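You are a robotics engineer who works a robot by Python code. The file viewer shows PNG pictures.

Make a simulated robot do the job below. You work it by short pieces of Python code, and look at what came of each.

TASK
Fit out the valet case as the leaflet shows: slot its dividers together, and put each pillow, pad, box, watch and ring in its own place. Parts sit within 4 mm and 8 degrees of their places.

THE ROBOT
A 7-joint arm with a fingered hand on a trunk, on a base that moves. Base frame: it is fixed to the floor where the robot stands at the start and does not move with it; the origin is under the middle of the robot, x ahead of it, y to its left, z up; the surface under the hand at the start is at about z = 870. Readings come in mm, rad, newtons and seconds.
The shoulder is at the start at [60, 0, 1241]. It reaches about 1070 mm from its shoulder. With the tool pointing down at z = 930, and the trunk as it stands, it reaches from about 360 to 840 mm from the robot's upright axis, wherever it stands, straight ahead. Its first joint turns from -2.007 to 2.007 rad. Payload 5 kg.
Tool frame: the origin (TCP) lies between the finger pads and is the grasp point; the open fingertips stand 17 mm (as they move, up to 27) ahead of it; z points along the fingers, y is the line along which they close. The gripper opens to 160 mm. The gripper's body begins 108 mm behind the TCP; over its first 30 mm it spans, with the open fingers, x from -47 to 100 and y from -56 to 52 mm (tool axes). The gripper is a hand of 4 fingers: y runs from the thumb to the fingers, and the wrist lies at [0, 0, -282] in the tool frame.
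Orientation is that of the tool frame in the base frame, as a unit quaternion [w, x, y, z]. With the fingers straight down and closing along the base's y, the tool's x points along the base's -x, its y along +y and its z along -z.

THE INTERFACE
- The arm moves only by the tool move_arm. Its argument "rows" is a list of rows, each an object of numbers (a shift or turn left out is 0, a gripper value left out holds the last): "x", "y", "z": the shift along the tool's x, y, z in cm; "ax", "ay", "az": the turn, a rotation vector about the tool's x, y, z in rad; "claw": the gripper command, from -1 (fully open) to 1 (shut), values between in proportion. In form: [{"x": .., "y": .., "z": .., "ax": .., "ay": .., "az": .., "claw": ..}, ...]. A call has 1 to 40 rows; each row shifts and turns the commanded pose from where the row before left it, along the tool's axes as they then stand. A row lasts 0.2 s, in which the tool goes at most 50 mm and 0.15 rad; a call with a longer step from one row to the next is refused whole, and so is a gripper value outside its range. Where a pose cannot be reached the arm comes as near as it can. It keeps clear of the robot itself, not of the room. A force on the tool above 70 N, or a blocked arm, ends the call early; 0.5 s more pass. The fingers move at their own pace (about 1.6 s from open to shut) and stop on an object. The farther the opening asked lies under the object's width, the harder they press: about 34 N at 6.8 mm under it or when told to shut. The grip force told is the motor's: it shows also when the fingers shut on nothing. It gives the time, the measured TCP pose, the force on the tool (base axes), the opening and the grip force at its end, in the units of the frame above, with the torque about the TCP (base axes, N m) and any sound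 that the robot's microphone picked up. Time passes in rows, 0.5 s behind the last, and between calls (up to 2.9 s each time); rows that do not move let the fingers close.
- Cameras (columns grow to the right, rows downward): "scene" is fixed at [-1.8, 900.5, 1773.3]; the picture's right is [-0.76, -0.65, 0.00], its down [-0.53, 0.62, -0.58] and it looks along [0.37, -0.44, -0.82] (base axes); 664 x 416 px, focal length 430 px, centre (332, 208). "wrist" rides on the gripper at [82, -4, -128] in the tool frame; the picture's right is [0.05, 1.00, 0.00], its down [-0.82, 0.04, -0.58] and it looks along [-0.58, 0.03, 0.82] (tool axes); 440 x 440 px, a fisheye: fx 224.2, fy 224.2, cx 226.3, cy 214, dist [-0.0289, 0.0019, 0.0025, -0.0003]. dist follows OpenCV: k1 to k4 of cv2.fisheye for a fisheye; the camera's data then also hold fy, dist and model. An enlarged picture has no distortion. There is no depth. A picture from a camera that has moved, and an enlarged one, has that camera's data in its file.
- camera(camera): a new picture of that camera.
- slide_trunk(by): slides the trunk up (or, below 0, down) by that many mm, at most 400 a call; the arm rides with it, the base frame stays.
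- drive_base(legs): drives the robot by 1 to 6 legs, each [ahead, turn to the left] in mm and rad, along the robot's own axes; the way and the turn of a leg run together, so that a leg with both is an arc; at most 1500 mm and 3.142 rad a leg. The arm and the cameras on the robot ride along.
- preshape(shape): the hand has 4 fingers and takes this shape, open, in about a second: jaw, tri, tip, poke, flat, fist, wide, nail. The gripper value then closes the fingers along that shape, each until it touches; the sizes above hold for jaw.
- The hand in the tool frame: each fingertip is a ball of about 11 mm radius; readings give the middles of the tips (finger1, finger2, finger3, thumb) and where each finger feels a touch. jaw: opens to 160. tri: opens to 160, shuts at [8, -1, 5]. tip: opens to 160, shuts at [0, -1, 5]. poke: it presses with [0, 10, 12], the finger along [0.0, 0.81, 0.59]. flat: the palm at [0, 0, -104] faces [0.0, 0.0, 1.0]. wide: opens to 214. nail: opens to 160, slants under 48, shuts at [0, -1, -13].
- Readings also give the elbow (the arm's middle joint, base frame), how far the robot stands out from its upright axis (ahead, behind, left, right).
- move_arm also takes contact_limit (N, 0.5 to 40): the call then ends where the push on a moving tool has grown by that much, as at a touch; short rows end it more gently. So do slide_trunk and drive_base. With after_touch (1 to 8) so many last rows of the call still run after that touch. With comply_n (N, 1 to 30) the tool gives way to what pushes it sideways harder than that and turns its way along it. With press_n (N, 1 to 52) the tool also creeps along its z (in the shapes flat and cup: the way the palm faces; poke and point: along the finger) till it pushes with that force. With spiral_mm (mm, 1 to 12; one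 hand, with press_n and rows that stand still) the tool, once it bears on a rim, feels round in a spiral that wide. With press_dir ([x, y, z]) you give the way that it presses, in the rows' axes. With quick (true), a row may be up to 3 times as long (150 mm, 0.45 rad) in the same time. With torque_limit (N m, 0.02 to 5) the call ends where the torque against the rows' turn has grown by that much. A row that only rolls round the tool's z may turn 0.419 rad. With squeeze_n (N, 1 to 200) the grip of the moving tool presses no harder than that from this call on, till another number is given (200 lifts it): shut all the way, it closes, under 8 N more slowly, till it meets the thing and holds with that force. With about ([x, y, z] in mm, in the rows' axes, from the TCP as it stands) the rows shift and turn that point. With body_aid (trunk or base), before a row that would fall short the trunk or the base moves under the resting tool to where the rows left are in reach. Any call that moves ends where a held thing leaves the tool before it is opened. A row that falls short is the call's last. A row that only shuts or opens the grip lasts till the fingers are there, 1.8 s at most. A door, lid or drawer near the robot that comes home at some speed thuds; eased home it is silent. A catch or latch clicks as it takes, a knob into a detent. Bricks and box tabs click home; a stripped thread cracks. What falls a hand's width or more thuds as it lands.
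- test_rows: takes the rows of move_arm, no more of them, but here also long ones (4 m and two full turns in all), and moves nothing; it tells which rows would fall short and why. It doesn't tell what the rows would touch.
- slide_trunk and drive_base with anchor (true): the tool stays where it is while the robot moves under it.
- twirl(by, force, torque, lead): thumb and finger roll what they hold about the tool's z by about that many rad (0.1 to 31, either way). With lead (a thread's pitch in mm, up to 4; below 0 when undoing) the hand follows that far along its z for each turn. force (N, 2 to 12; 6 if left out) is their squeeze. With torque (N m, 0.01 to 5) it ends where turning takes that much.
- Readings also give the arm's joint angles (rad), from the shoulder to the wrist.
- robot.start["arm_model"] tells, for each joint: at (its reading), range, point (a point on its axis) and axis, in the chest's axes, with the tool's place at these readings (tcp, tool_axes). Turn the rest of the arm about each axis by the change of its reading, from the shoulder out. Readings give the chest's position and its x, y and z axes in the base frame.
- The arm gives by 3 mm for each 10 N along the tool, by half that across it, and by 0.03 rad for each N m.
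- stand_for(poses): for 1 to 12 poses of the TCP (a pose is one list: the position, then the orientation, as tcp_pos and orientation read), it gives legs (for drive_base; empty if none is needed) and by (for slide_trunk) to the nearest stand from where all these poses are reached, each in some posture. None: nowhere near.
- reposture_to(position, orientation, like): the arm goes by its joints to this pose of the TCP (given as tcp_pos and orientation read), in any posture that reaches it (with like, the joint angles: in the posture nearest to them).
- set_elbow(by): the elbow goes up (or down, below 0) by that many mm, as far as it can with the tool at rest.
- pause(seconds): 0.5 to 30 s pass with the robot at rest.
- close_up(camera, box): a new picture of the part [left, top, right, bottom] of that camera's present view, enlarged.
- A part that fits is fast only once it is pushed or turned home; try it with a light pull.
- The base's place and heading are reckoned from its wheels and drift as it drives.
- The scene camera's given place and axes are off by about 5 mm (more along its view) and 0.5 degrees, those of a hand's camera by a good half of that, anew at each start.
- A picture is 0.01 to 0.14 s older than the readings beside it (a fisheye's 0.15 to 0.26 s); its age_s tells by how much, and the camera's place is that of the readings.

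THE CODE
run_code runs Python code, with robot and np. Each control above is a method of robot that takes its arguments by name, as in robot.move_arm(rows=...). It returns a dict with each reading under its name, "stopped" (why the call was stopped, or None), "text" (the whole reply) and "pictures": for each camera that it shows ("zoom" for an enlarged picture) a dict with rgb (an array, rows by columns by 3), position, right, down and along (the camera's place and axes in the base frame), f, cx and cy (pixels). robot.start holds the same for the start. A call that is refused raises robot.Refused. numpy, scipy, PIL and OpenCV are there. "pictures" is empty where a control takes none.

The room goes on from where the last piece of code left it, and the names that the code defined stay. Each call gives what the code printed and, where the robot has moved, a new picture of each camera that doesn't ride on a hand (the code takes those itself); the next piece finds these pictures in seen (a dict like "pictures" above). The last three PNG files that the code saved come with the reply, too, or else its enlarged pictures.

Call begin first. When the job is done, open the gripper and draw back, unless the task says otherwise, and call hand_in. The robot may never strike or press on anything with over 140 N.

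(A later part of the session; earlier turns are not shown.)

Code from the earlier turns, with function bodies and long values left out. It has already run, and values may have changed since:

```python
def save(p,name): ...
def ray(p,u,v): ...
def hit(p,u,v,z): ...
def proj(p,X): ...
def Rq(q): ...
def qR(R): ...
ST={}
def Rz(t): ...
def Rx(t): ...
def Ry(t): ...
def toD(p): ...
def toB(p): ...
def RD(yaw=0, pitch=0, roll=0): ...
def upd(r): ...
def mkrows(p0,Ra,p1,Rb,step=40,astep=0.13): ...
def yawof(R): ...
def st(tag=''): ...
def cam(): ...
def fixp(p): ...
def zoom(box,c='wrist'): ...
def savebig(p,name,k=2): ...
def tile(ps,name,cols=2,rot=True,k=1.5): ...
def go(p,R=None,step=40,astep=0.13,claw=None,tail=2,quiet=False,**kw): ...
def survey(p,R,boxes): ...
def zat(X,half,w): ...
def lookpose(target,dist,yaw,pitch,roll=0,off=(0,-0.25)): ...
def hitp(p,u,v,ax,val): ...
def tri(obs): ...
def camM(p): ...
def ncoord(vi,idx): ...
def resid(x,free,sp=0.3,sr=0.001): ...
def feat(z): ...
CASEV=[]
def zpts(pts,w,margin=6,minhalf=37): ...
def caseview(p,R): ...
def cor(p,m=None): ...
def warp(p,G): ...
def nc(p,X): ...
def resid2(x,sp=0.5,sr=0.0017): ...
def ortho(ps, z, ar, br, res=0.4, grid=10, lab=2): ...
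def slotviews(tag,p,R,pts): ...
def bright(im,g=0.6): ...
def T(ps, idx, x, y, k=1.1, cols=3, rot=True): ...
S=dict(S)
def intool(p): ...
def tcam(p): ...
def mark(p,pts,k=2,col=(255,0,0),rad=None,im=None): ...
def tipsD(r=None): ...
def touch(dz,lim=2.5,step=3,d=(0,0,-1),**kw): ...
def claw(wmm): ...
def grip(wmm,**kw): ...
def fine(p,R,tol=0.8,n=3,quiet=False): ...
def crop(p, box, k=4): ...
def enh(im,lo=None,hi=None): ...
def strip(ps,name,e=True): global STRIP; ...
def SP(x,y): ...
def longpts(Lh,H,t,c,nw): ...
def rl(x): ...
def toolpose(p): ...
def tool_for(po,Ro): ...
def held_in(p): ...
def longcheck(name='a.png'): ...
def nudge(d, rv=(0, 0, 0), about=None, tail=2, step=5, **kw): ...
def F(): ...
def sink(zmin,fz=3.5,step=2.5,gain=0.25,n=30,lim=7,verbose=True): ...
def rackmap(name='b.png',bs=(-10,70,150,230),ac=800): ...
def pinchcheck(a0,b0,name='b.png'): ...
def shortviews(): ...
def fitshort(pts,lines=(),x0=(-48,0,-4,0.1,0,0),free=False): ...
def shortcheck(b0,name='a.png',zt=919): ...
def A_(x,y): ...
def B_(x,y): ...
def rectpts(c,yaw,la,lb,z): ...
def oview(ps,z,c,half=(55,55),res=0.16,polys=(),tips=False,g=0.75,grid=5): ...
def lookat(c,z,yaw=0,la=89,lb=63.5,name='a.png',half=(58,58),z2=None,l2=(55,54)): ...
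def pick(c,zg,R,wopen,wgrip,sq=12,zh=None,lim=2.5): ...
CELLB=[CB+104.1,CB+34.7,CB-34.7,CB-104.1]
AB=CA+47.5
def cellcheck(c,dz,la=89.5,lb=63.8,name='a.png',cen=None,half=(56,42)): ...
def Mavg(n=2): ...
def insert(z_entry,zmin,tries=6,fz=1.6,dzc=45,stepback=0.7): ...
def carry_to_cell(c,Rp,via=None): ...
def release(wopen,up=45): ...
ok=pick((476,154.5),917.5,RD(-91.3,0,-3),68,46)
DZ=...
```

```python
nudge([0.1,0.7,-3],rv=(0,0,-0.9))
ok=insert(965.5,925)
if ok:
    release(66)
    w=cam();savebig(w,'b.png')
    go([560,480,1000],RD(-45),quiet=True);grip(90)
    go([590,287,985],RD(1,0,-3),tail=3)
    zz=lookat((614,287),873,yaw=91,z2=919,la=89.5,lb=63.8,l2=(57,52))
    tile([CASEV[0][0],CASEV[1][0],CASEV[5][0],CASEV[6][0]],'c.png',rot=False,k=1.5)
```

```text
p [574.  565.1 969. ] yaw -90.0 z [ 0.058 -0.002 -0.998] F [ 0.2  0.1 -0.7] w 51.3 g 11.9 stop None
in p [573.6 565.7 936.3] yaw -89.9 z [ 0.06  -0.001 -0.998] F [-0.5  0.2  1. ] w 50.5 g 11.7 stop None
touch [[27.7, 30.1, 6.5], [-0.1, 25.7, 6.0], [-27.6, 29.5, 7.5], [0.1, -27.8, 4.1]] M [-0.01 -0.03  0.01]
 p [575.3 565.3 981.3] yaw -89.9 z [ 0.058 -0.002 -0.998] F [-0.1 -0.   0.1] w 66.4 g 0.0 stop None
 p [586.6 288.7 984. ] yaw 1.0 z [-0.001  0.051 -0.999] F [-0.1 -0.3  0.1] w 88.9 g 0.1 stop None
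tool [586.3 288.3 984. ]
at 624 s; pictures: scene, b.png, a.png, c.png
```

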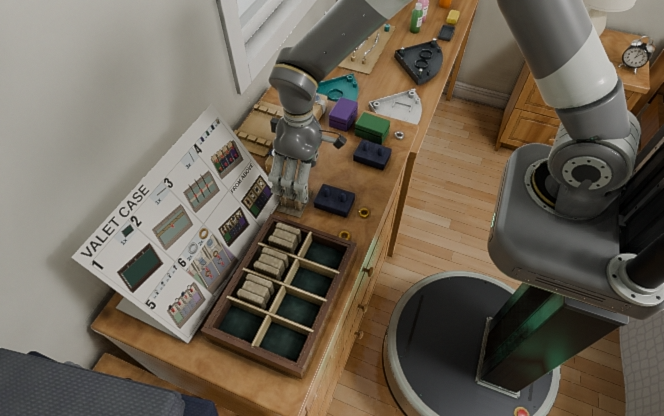

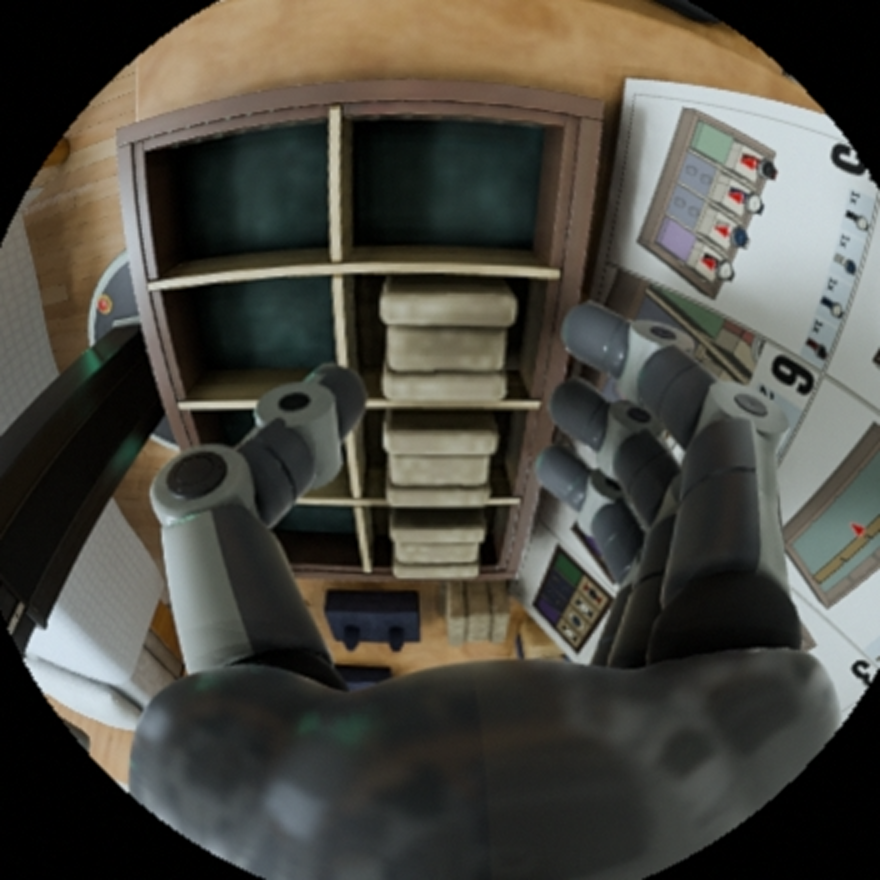

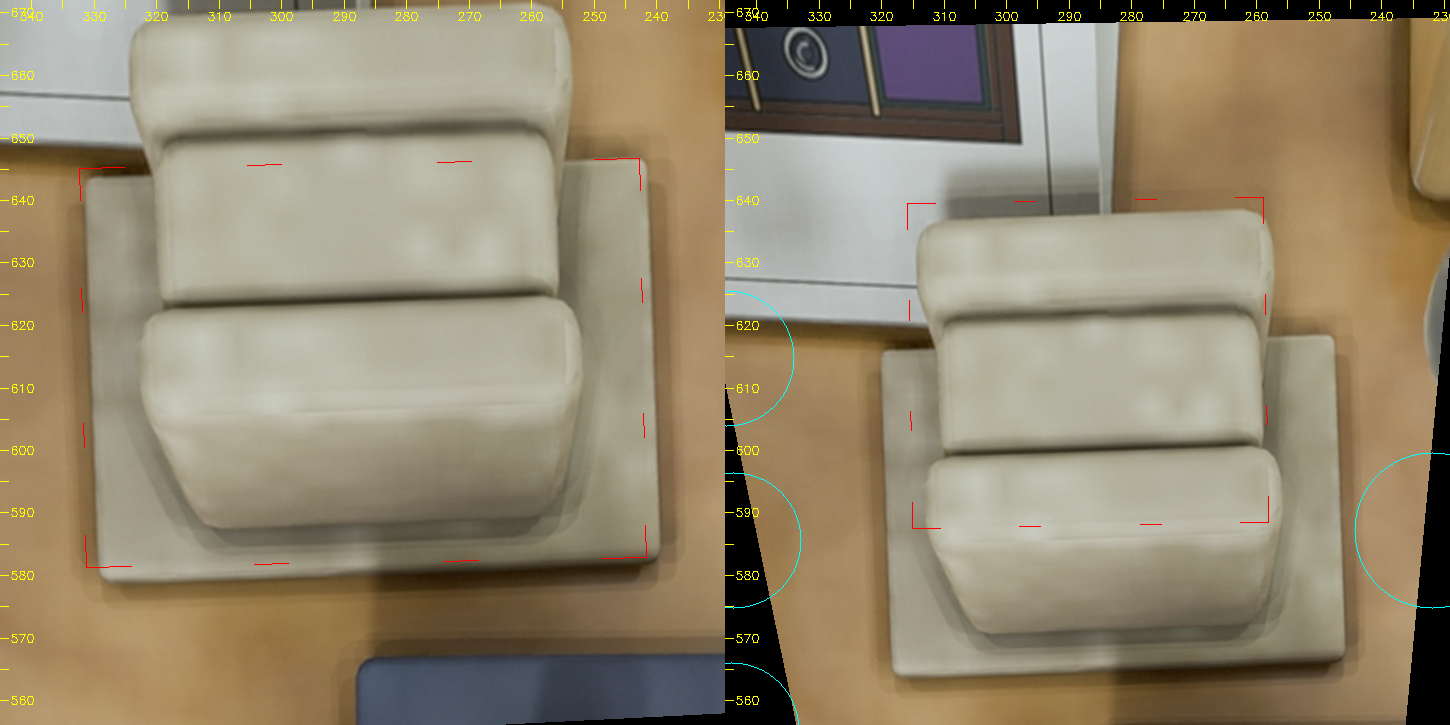

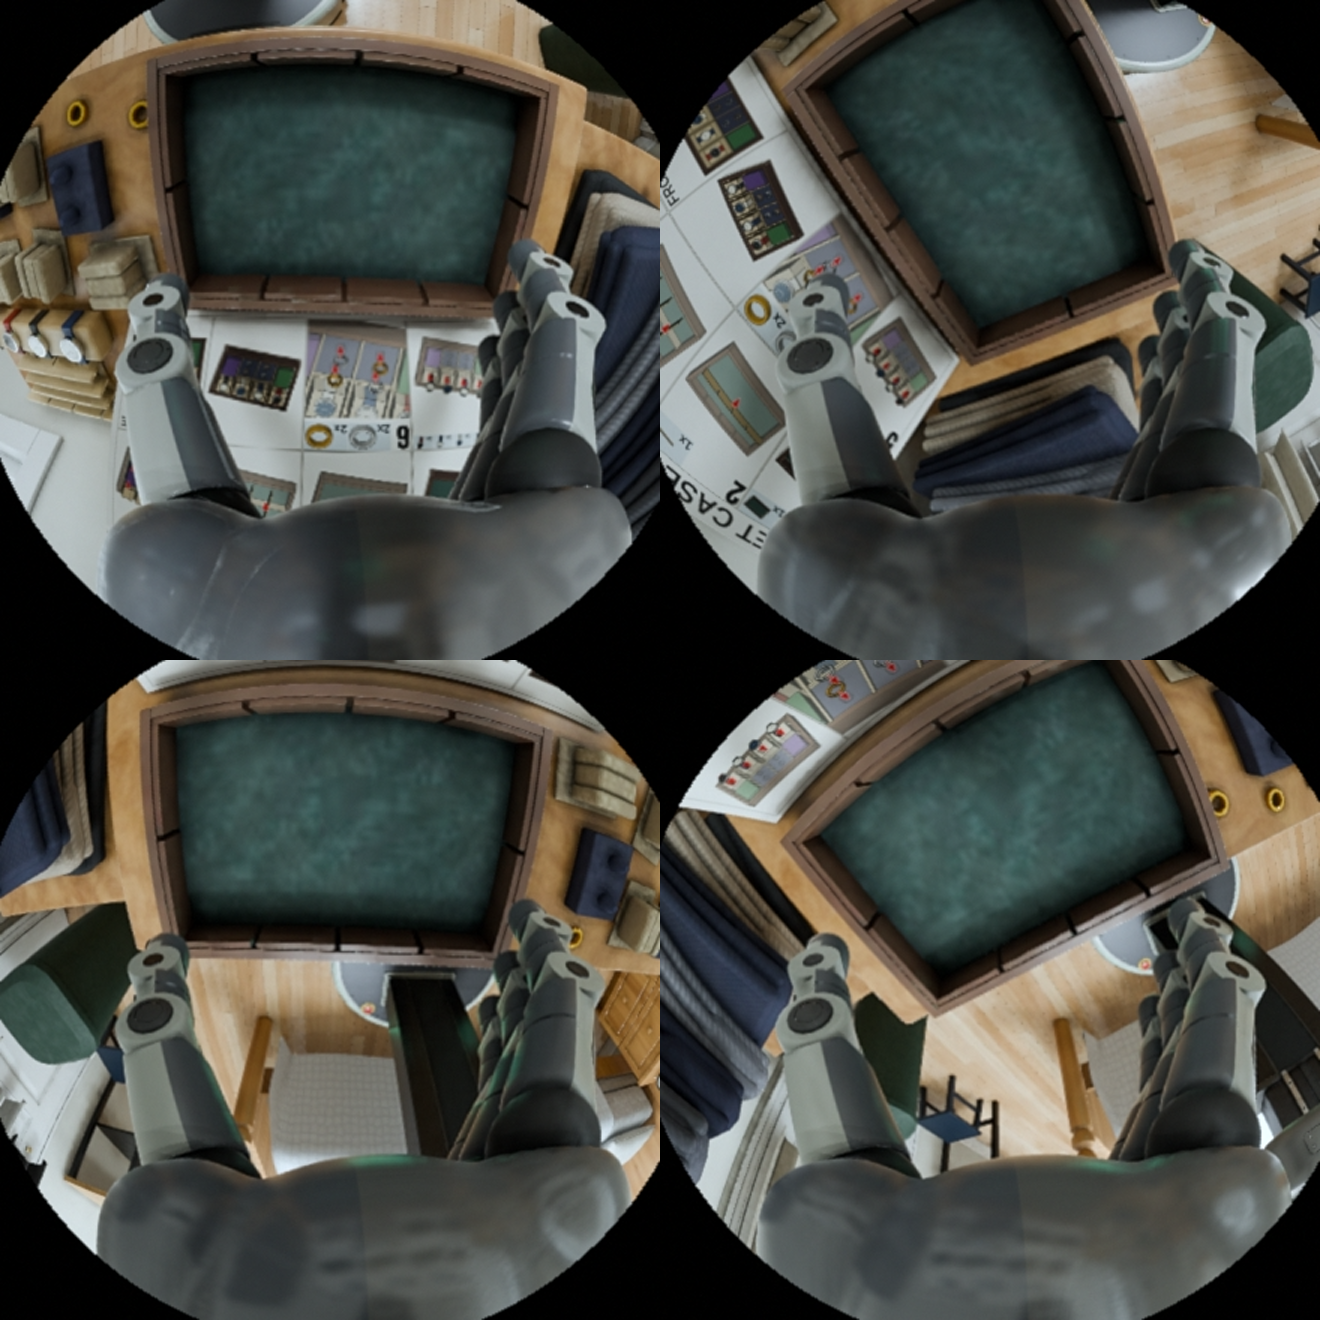

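```python
V0=cor(CASEV[0][0]);V1=cor(CASEV[1][0])
print(tri([(V0,588/1.5,172/1.5),(V1,458/1.5,339/1.5)]))
print(tri([(V0,612/1.5,230/1.5),(V1,430/1.5,388/1.5)]))
for p in (V0,V1): print([hitp(p,u/1.5,v/1.5,0,570).round(0) for u,v in ([(640,330),(650,400)] if p is V0 else [(400,470),(380,490)])])
print('scene top corner',[hit(S,183,395,z).round(0) for z in(950,1000,1050,1100)])
ok=pick((613.3,286.3),917.5,RD(1.7,0,-3),68,46)
DZ=ST['p'][2]-873
```

```text
(array([481.695, 880.968, 746.021]), [array([-0.6, -0.5]), array([0. , 0.7])])
(array([557.798, 956.698, 759.416]), [array([-0.6, -0.5]), array([0. , 0.7])])
[array([ 570.,  755., 1016.]), array([ 570.,  698., 1084.])]
[array([ 570.,  726., 1030.]), array([ 570.,  675., 1068.])]
scene top corner [array([586., 804., 950.]), array([ 567.,  807., 1000.]), array([ 548.,  810., 1050.]), array([ 529.,  814., 1100.])]
 p [613.7 286.9 946.2] yaw 1.7 z [-0.001  0.051 -0.999] F [0.2 0.  0.1] w 67.9 g 0.0 stop None
 p [614.4 287.  916.1] yaw 1.7 z [-0.001  0.051 -0.999] F [-0.2  0.2  0.2] w 67.9 g 0.1 stop None
touch None
 p [614.2 287.  916.4] yaw 1.7 z [-0.001  0.051 -0.999] F [ 0.1  0.1 -0.4] w 51.1 g 12.1 stop None
[[27.6, 29.2, 5.7], [-0.1, 25.7, 6.2], [-26.6, 29.7, 6.4], [-0.1, -27.8, 4.1]] [[30.3, 35.7, 6.1], [-0.1, 34.8, 6.1], [-29.6, 36.7, 6.6], [0.6, -37.8, 4.2]]
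at 633 s; pictures: scene
```

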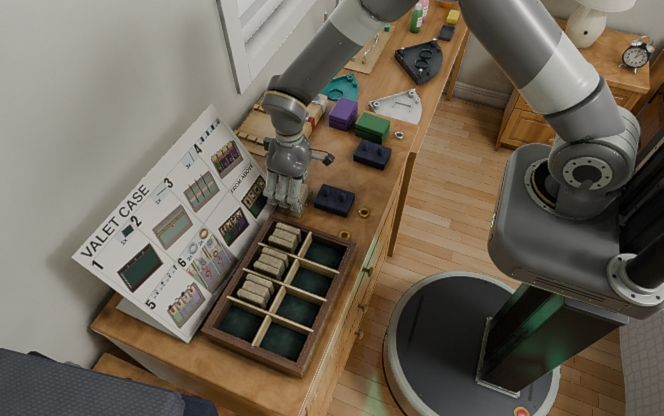

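```python
carry_to_cell((AB+0.5,CELLB[0]+0.5),RD(-90,0,-3),via=[560,330,995])
w,zz=cellcheck((AB,CELLB[0]),DZ)
```

```text
touch [[27.7, 29.2, 6.0], [0.3, 25.8, 5.6], [-26.9, 29.3, 6.1], [0.5, -28.8, 5.1]]
 p [571.1 633.5 970.7] yaw -89.8 z [ 0.053 -0.001 -0.999] F [-0.6 -0.2 -0.6] w 51.0 g 11.5 stop None
tool [572.4 632.2 970.2] yaw -89.9 zb 926.8
at 647 s; pictures: scene, a.png
```

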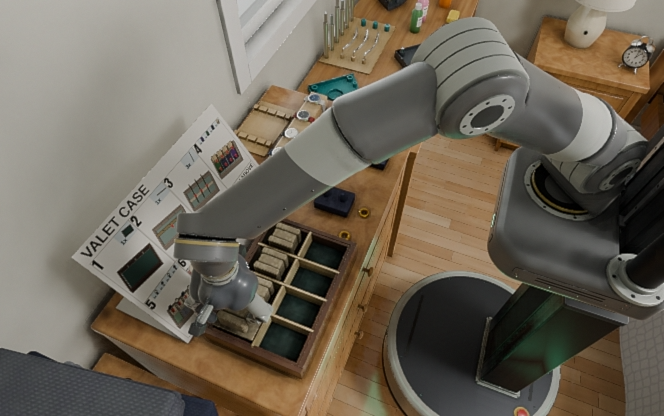

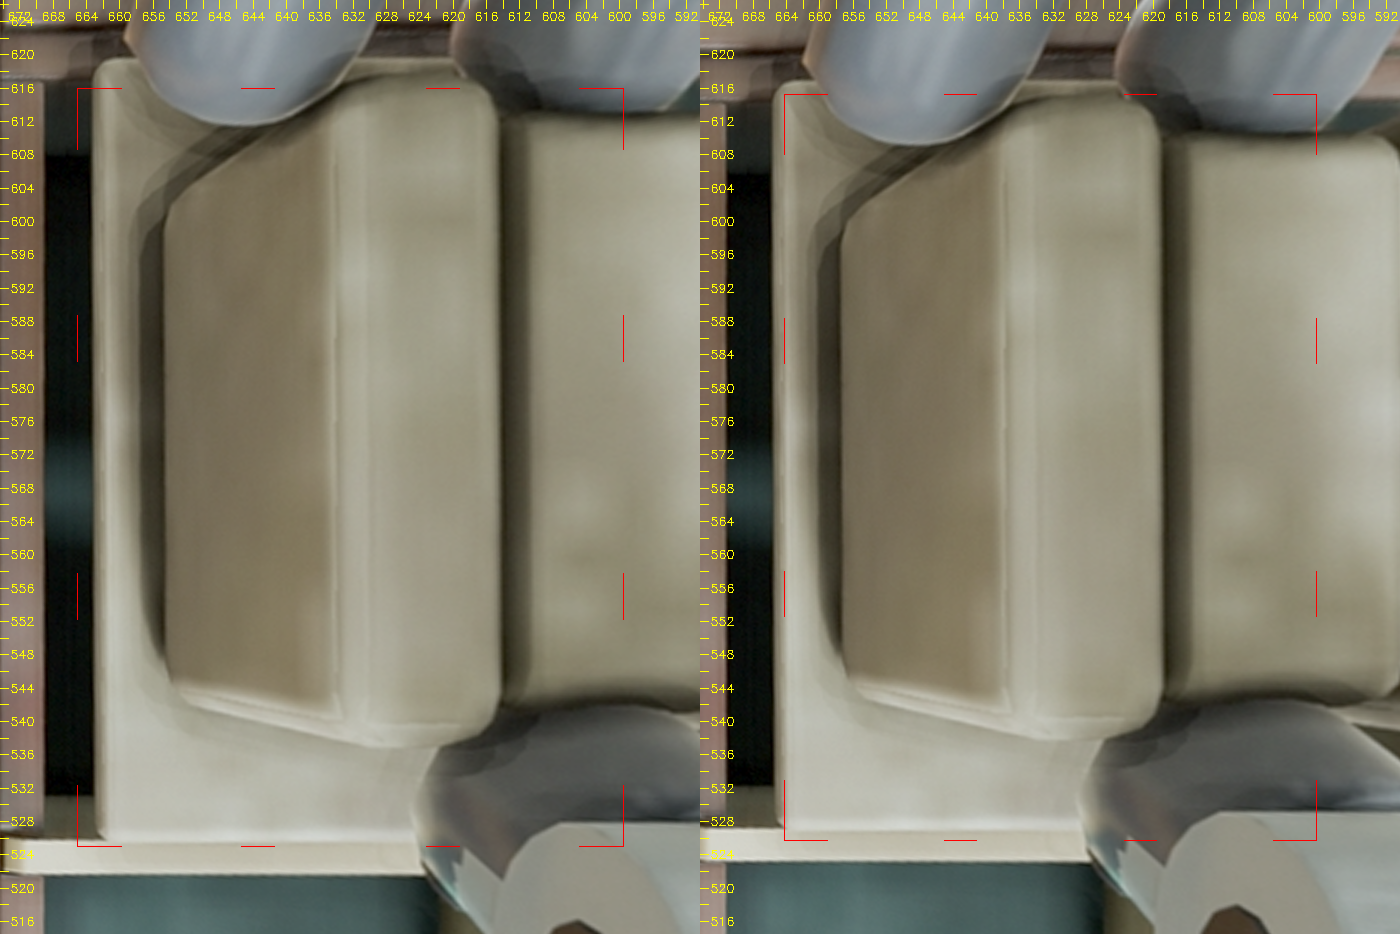

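```python
nudge([-0.3,2.7,-3],rv=(0,0,-0.15))
w,zz=cellcheck((AB,CELLB[0]+2),DZ)
```

```text
p [571.3 635.6 967.8] yaw -89.8 z [ 0.053 -0.001 -0.999] F [ 0.   0.4 -0.3] w 50.9 g 11.8 stop None
tool [570.9 635.  967.2] yaw -90.01 zb 923.8
at 648 s; pictures: scene, a.png
```

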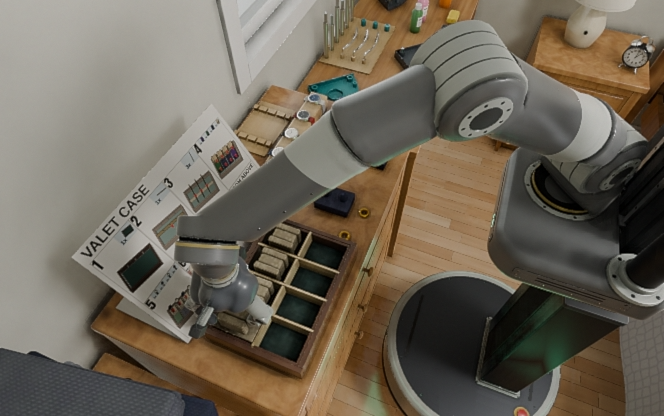

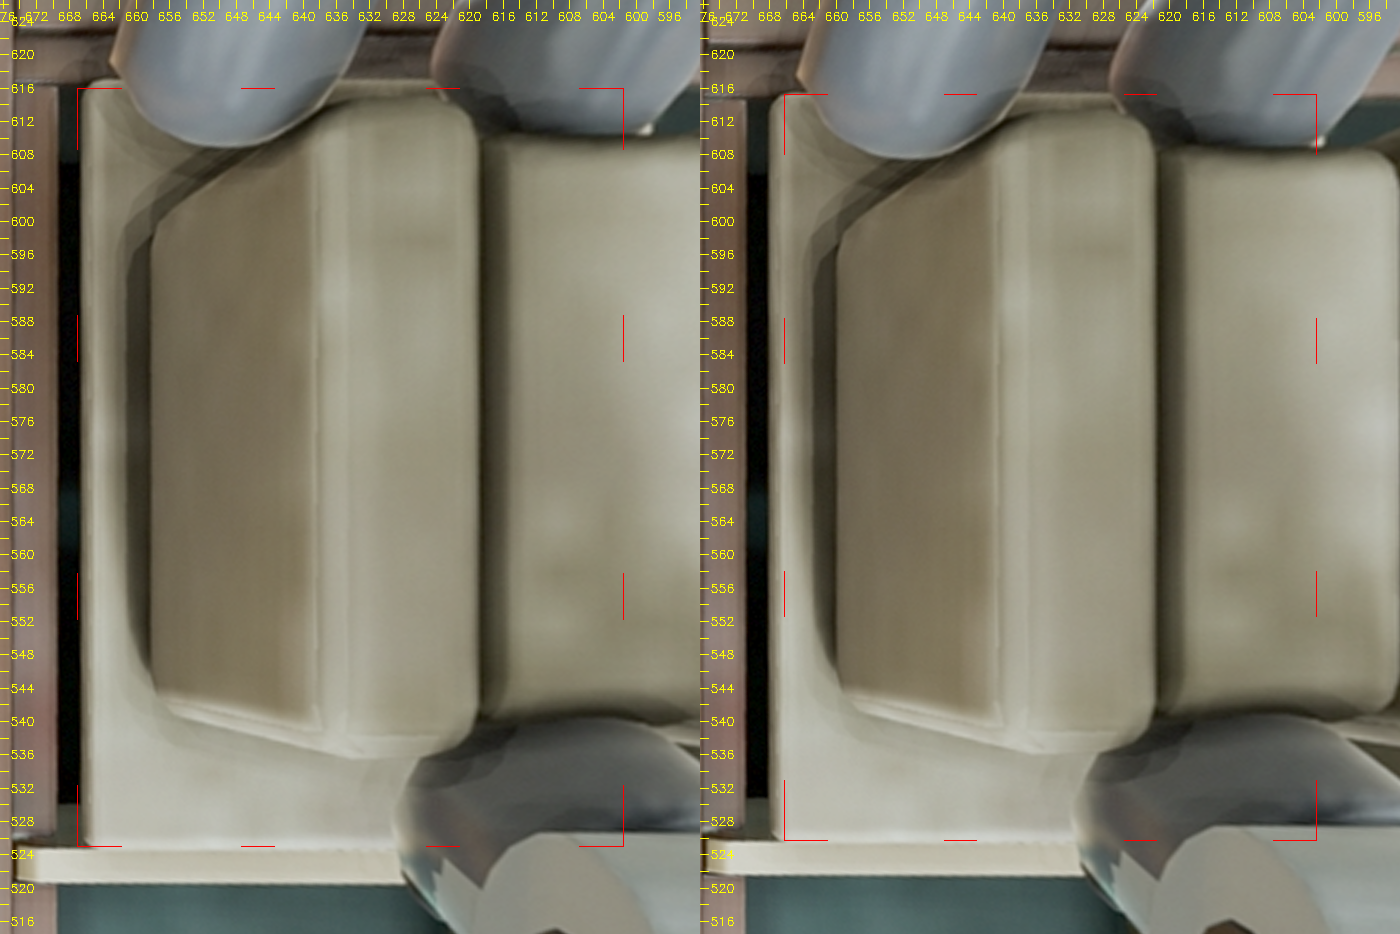

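```python
nudge([0,0.8,0])
ok=insert(964.5,925)
if ok:
    release(66)
    go([560,560,1000],RD(-45),quiet=True)
    go([590,528,1010],RD(0),quiet=True);grip(160)
    w=cam();savebig(w,'b.png')
    go([560,257,990],RD(0),tail=3)
    zz=lookat((518,257),894.5,yaw=0,z2=919.5,la=89.5,lb=63.8,l2=(45,8))
```

```text
p [572.1 636.2 967.7] yaw -89.8 z [ 0.053 -0.001 -0.999] F [ 0.4  0.  -0.4] w 50.9 g 12.1 stop None
rim at z 964.8 F [ 0.2 -0.2  3.2] r -51 4 step [0.7 0. ]
in p [572.7 636.3 935.8] yaw -89.9 z [ 0.06  -0.004 -0.998] F [-0.4  0.3  0.6] w 50.9 g 11.7 stop None
touch [[27.0, 29.0, 5.6], [-0.7, 25.8, 6.3], [-28.8, 30.1, 8.3], [-0.6, -28.2, 4.0]] M [-0.03 -0.04 -0.03]
 p [573.3 636.9 981.7] yaw -89.9 z [ 0.058 -0.002 -0.998] F [-0.2 -0.3  0.4] w 65.6 g 0.1 stop None
 p [560.  256.6 987.9] yaw -0.1 z [-0.    -0.002 -1.   ] F [ 0.  -0.3 -0. ] w 159.1 g 0.1 stop None
tool [561.  257.7 988.8]
at 680 s; pictures: scene, b.png, a.png
```

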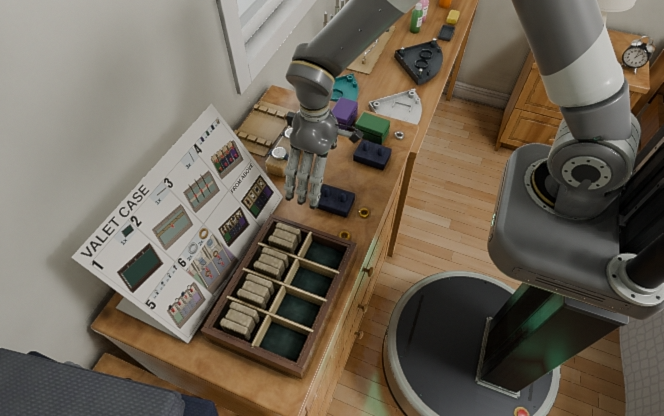

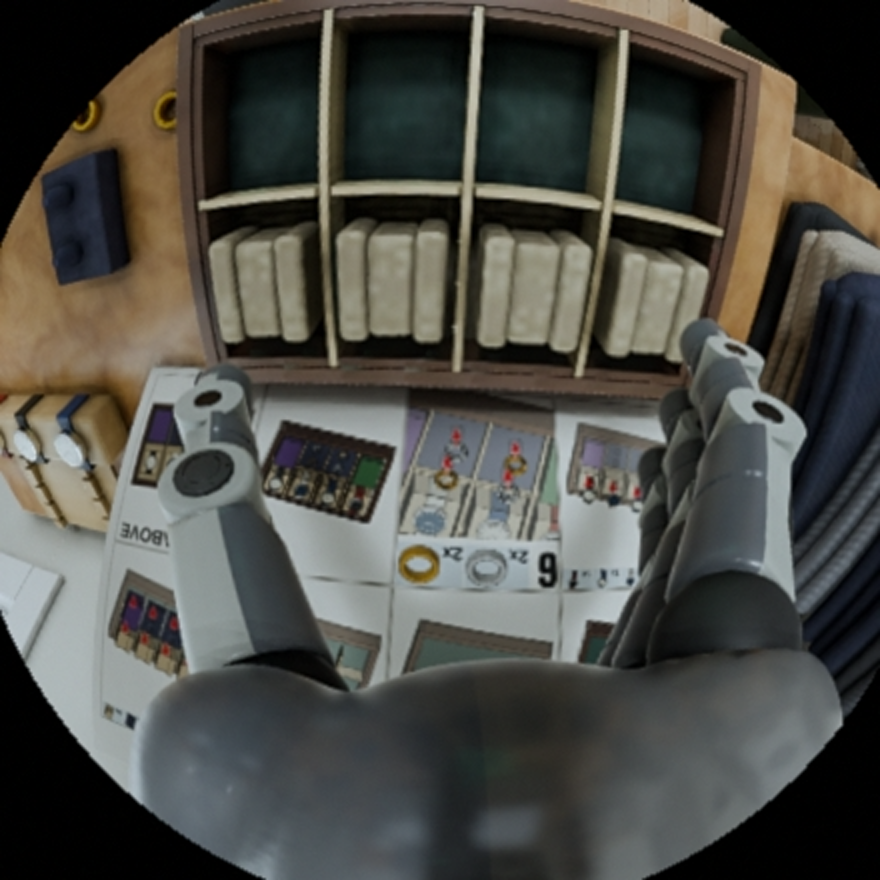

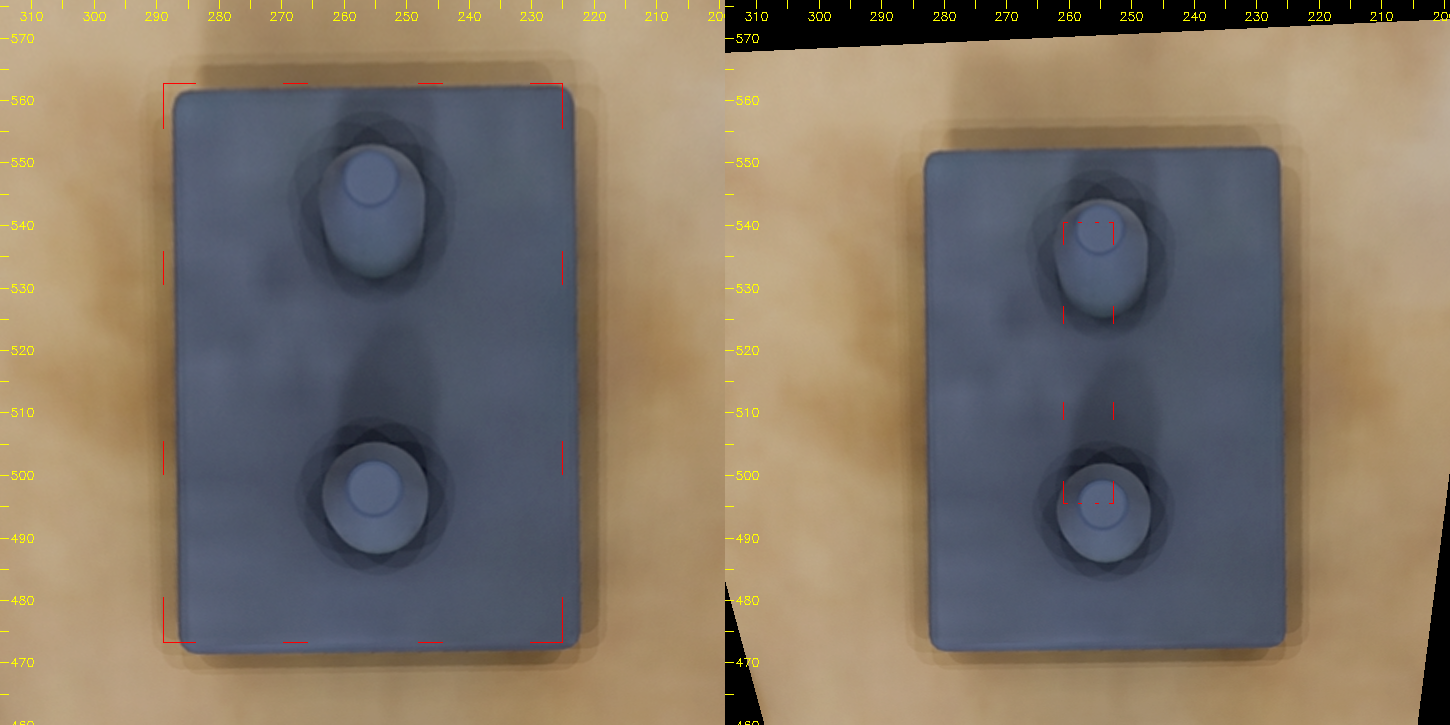

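```python
def pickpeg(c,yaw):
    R=RD(yaw,0,-4)
    go([c[0],c[1],965],R,quiet=True);grip(45);grip(26)
    fine([c[0],c[1]+0.5,945],R,tol=1.0)
    w=cam();zz=zpts(rectpts(c,0,50,70,919.5),cor(w),minhalf=20)
    tile([oview([zz],919.5,c,(25,45),res=0.08,tips=True,grid=2)],'a.png',cols=1,rot=False,k=1);print('tool',toolpose(zz)[0].round(1))
go([530,230,990],RD(0),quiet=True)
r=upd(robot.preshape(shape='tip'))
pickpeg((538.5,255),0.6)
```

```text
p [538.8 256.2 944.5] yaw 0.4 z [ 0.003  0.07  -0.998] F [0.1 0.4 0.4] w 25.9 g 0.2 stop None
tool [539.4 257.8 944.3]
at 691 s; pictures: scene, a.png
```

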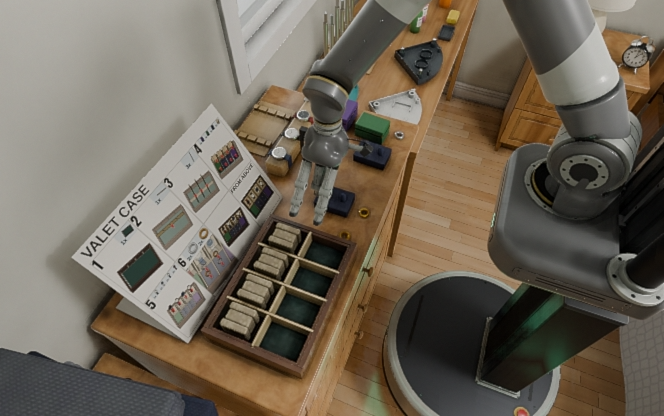

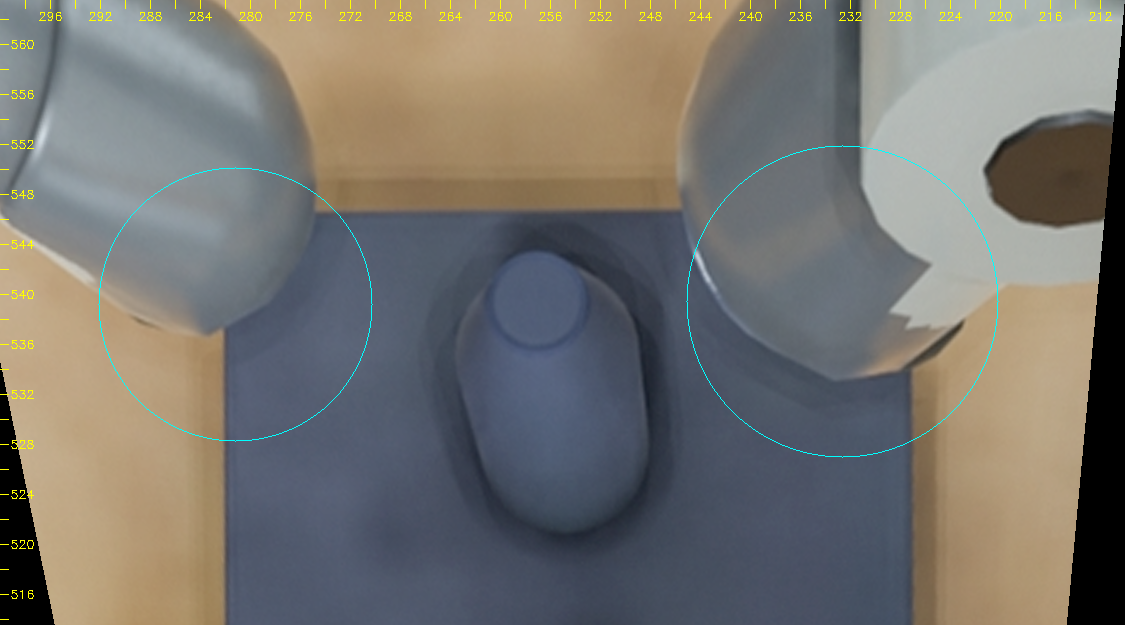

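```python
def grabpeg(d=(0,0)):
    nudge([d[0],d[1],-15],tail=0)
    r=touch(20,lim=2,step=1.5);print(r.get('touch'))
    zt=ST['p'][2]
    nudge([0,0,1.0],tail=1)
    r=upd(robot.move_arm(rows=[dict(claw=claw(10)),{},{},{}],squeeze_n=16));st();print(r.get('touch'),r['fingertips'])
    z0=ST['p'][2];za=zoom([130,60,330,260])
    r=go(ST['p']+[0,0,15],step=3,tail=3);print(r.get('touch'))
    zb=zoom([130,60,330,260]);tile([za,zb],'a.png',rot=False)
    return z0
z0=grabpeg((0.2,0))
```

```text
p [539.2 255.7 930.1] yaw 0.4 z [ 0.003  0.07  -0.998] F [-0.6  0.2  0.4] w 25.9 g 0.1 stop None
 p [539.2 255.4 918.9] yaw 0.4 z [ 0.003  0.07  -0.998] F [ 0.4 -0.4  0.6] w 25.9 g 0.1 stop stopped in row 11: the force on the tool changed by as much as was asked; the commanded pose now lies on the row's line, as far along as the tool got
[None, None, None, [4.8, -28.9, 19.8]]
 p [538.6 256.6 919.4] yaw 0.4 z [ 0.003  0.07  -0.998] F [ 0.4  0.4 -1. ] w 25.9 g 0.1 stop None
 p [538.8 256.6 919.2] yaw 0.4 z [ 0.003  0.07  -0.998] F [-0.1  0.   0.1] w 13.7 g 16.3 stop None
[None, [0.0, 7.6, 5.2], None, [0.3, -8.3, 3.7]] [[30.4, 103.5, 1.4], [0.1, 14.2, 5.5], [-29.9, 98.8, 3.0], [-0.3, -18.1, 3.3]]
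 p [539.2 255.9 933.7] yaw 0.4 z [ 0.005  0.07  -0.998] F [ 0.4 -0.1  0.1] w 13.7 g 16.2 stop None
[None, [-0.1, 8.4, 4.9], None, [-0.6, -8.0, 4.4]]
at 699 s; pictures: scene, a.png
```

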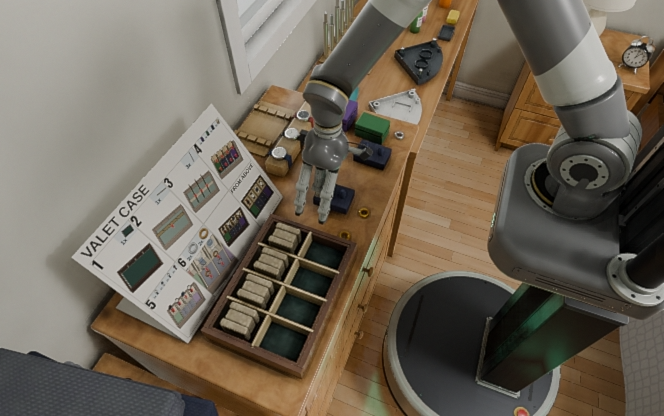

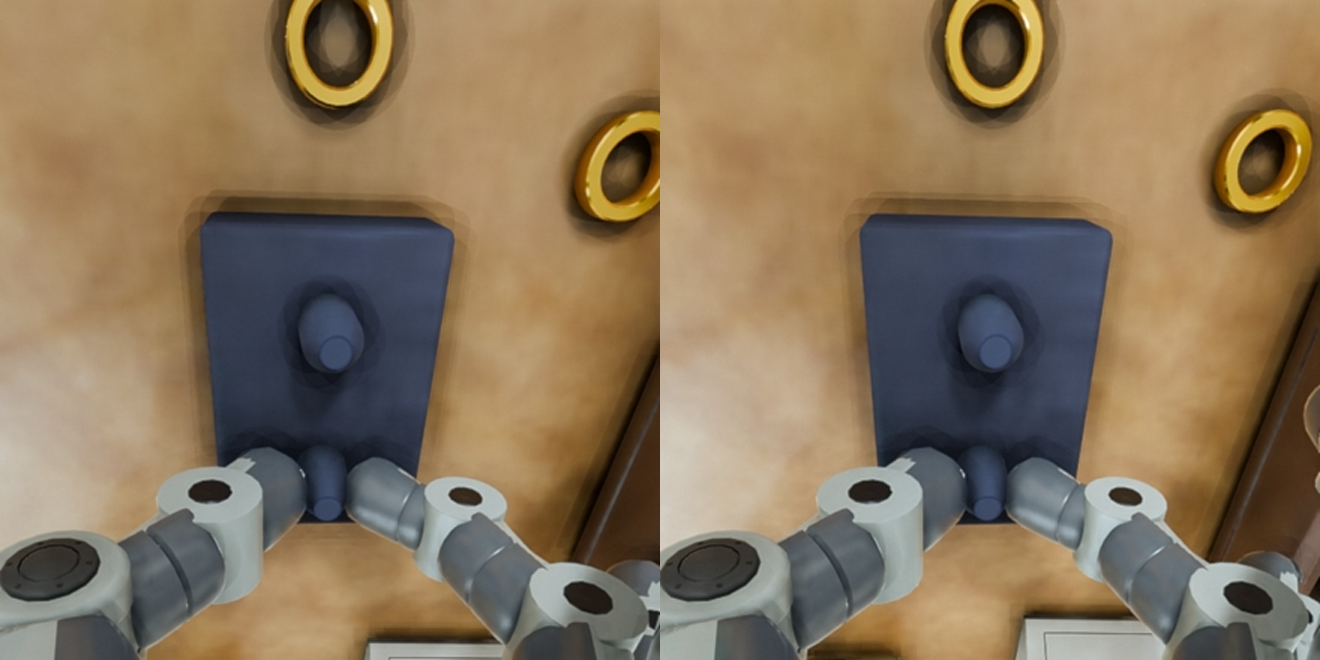

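```python
CELLB=[634.2,564,493.7,423.5];AF=474.8;AB=571
DZT=z0-897;DZB=z0-870.5
def padcheck(c,name='a.png',la=90,lb=64):
    w=cam();W=cor(w);tp,R=toolpose(w)
    zz=zpts(np.vstack([rectpts(c,0,104,78,919),rectpts(c,0,la,lb,tp[2]-DZT)]),W,minhalf=20)
    tp,R=toolpose(zz)
    print('tool',tp.round(1),'yaw',round(yawof(R),2),'bottom',round(tp[2]-DZB,1))
    ims=[oview([zz],z,c,(56,42),res=0.12,polys=[rectpts(c,0,l1,l2,919)],g=0.6,grid=2) for z,l1,l2 in((919,92,66),(tp[2]-DZT-1,la,lb))]
    tile(ims,name,rot=False,k=1)
    return w,zz
Rp=RD(0,0,-4)
go(np.r_[ST['p'][:2],995],step=10,quiet=True)
go([AF+22,CELLB[1],995],Rp,step=20,quiet=True)
fine([AF+22,CELLB[1],919+5+DZB],Rp,tol=1.3)
w,zz=padcheck((AF,CELLB[1]));savebig(zoom([130,60,330,260]),'b.png',1.5)
```

```text
p [496.1 565.1 972.9] yaw 0.3 z [-0.     0.065 -0.998] F [-0.2  0.1 -0.7] w 13.7 g 15.4 stop None
tool [494.7 564.3 972.5] yaw 0.09 bottom 923.8
at 708 s; pictures: scene, a.png, b.png
```

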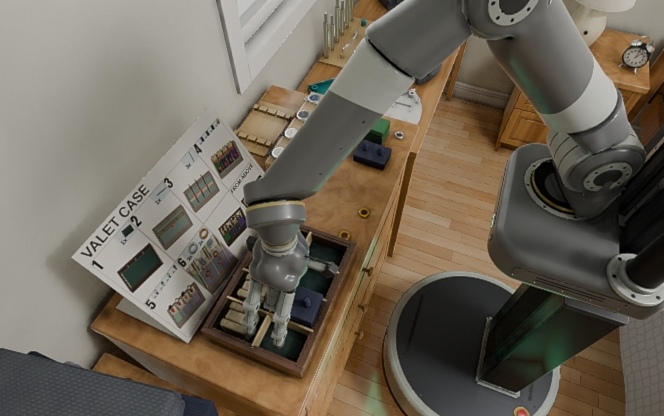

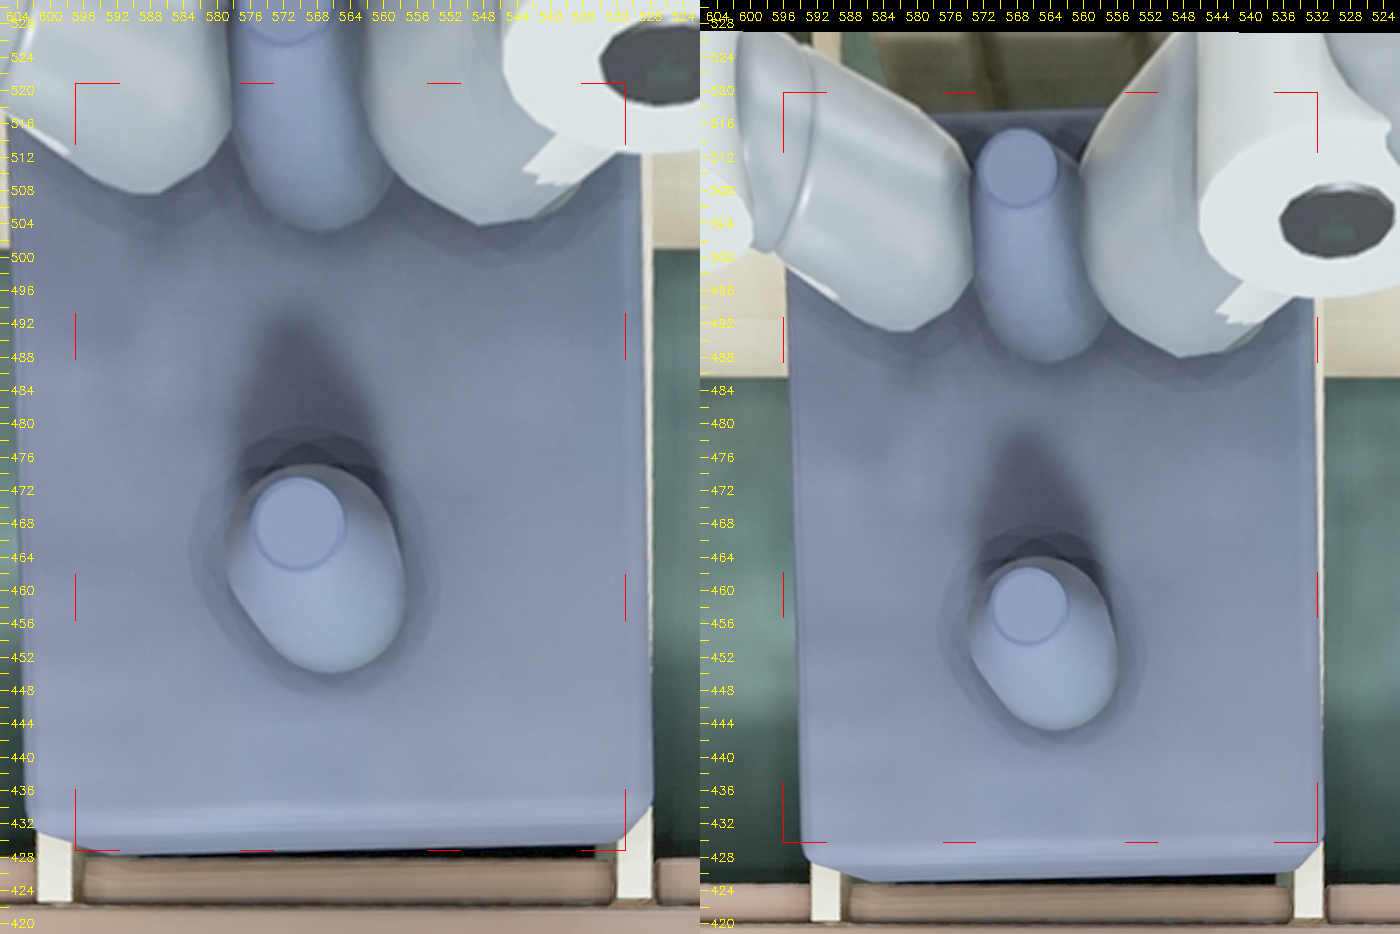

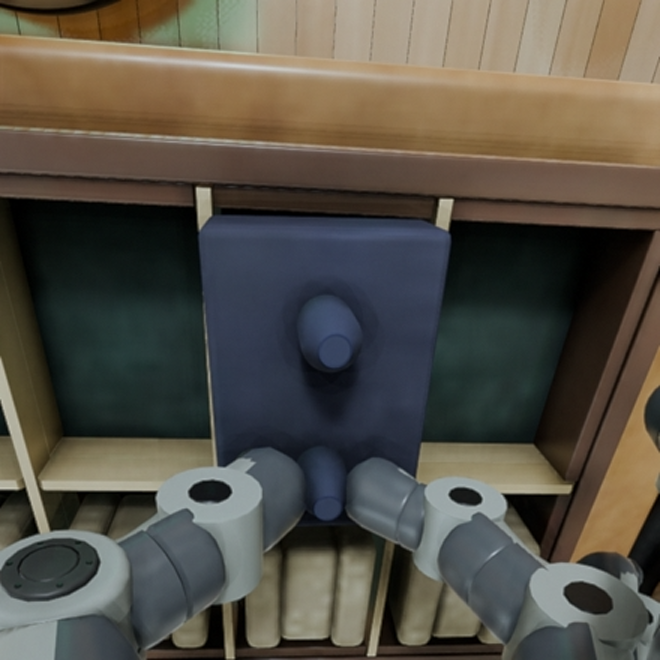

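```python
nudge([1.0,1.1,-2.5],rv=(0,0,-1.3),about=ST['p']-[22,0,0])
w,zz=padcheck((AF,CELLB[1]))
```

```text
p [495.8 564.2 970.2] yaw -1.2 z [-0.002  0.071 -0.997] F [ 0.  -0.  -0.4] w 13.7 g 15.8 stop None
tool [496.  564.6 970.7] yaw -1.39 bottom 922.0
at 709 s; pictures: scene, a.png
```

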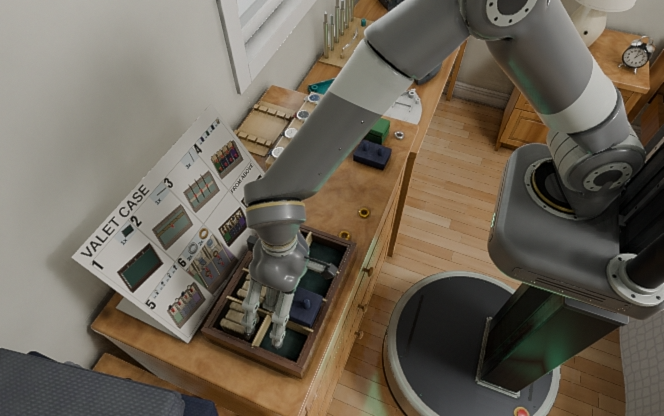

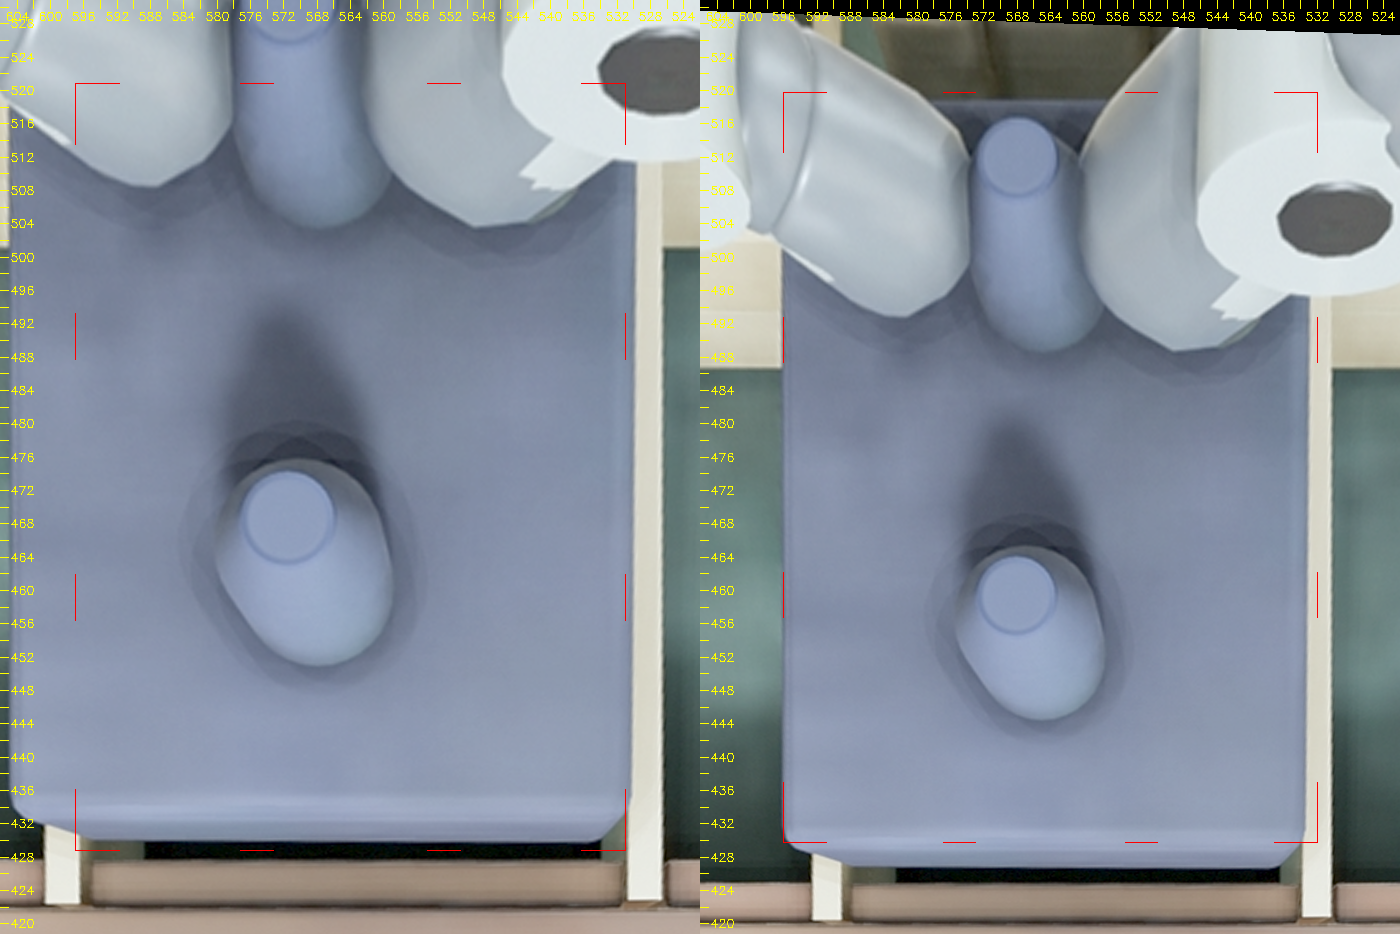

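```python
nudge([-0.4,-0.9,-0.5])
r=sink(928,fz=1.0,step=2.0,n=4,lim=3)
w,zz=padcheck((AF,CELLB[1]))
```

```text
p [496.  563.2 970.9] yaw -1.2 z [-0.002  0.071 -0.997] F [ 0.3  0.1 -0.6] w 13.7 g 15.8 stop None
[495.6 562.8 968.4] [-0.1  0.1 -0.6] [ 0.02 -0.02  0.02] 13.7 
[495.8 563.  967.1] [ 0.5  0.1 -0.7] [-0.01 -0.03  0.01] 13.7 
[496.1 564.1 966. ] [ 0.4 -0.1 -0.5] [ 0.02 -0.01  0.02] 13.7 
[495.3 562.7 962.6] [-0.  -0.1 -0.2] [-0.03 -0.02 -0.03] 13.7 
tool [495.  561.1 962. ] yaw -1.37 bottom 913.3
at 714 s; pictures: scene, a.png
```

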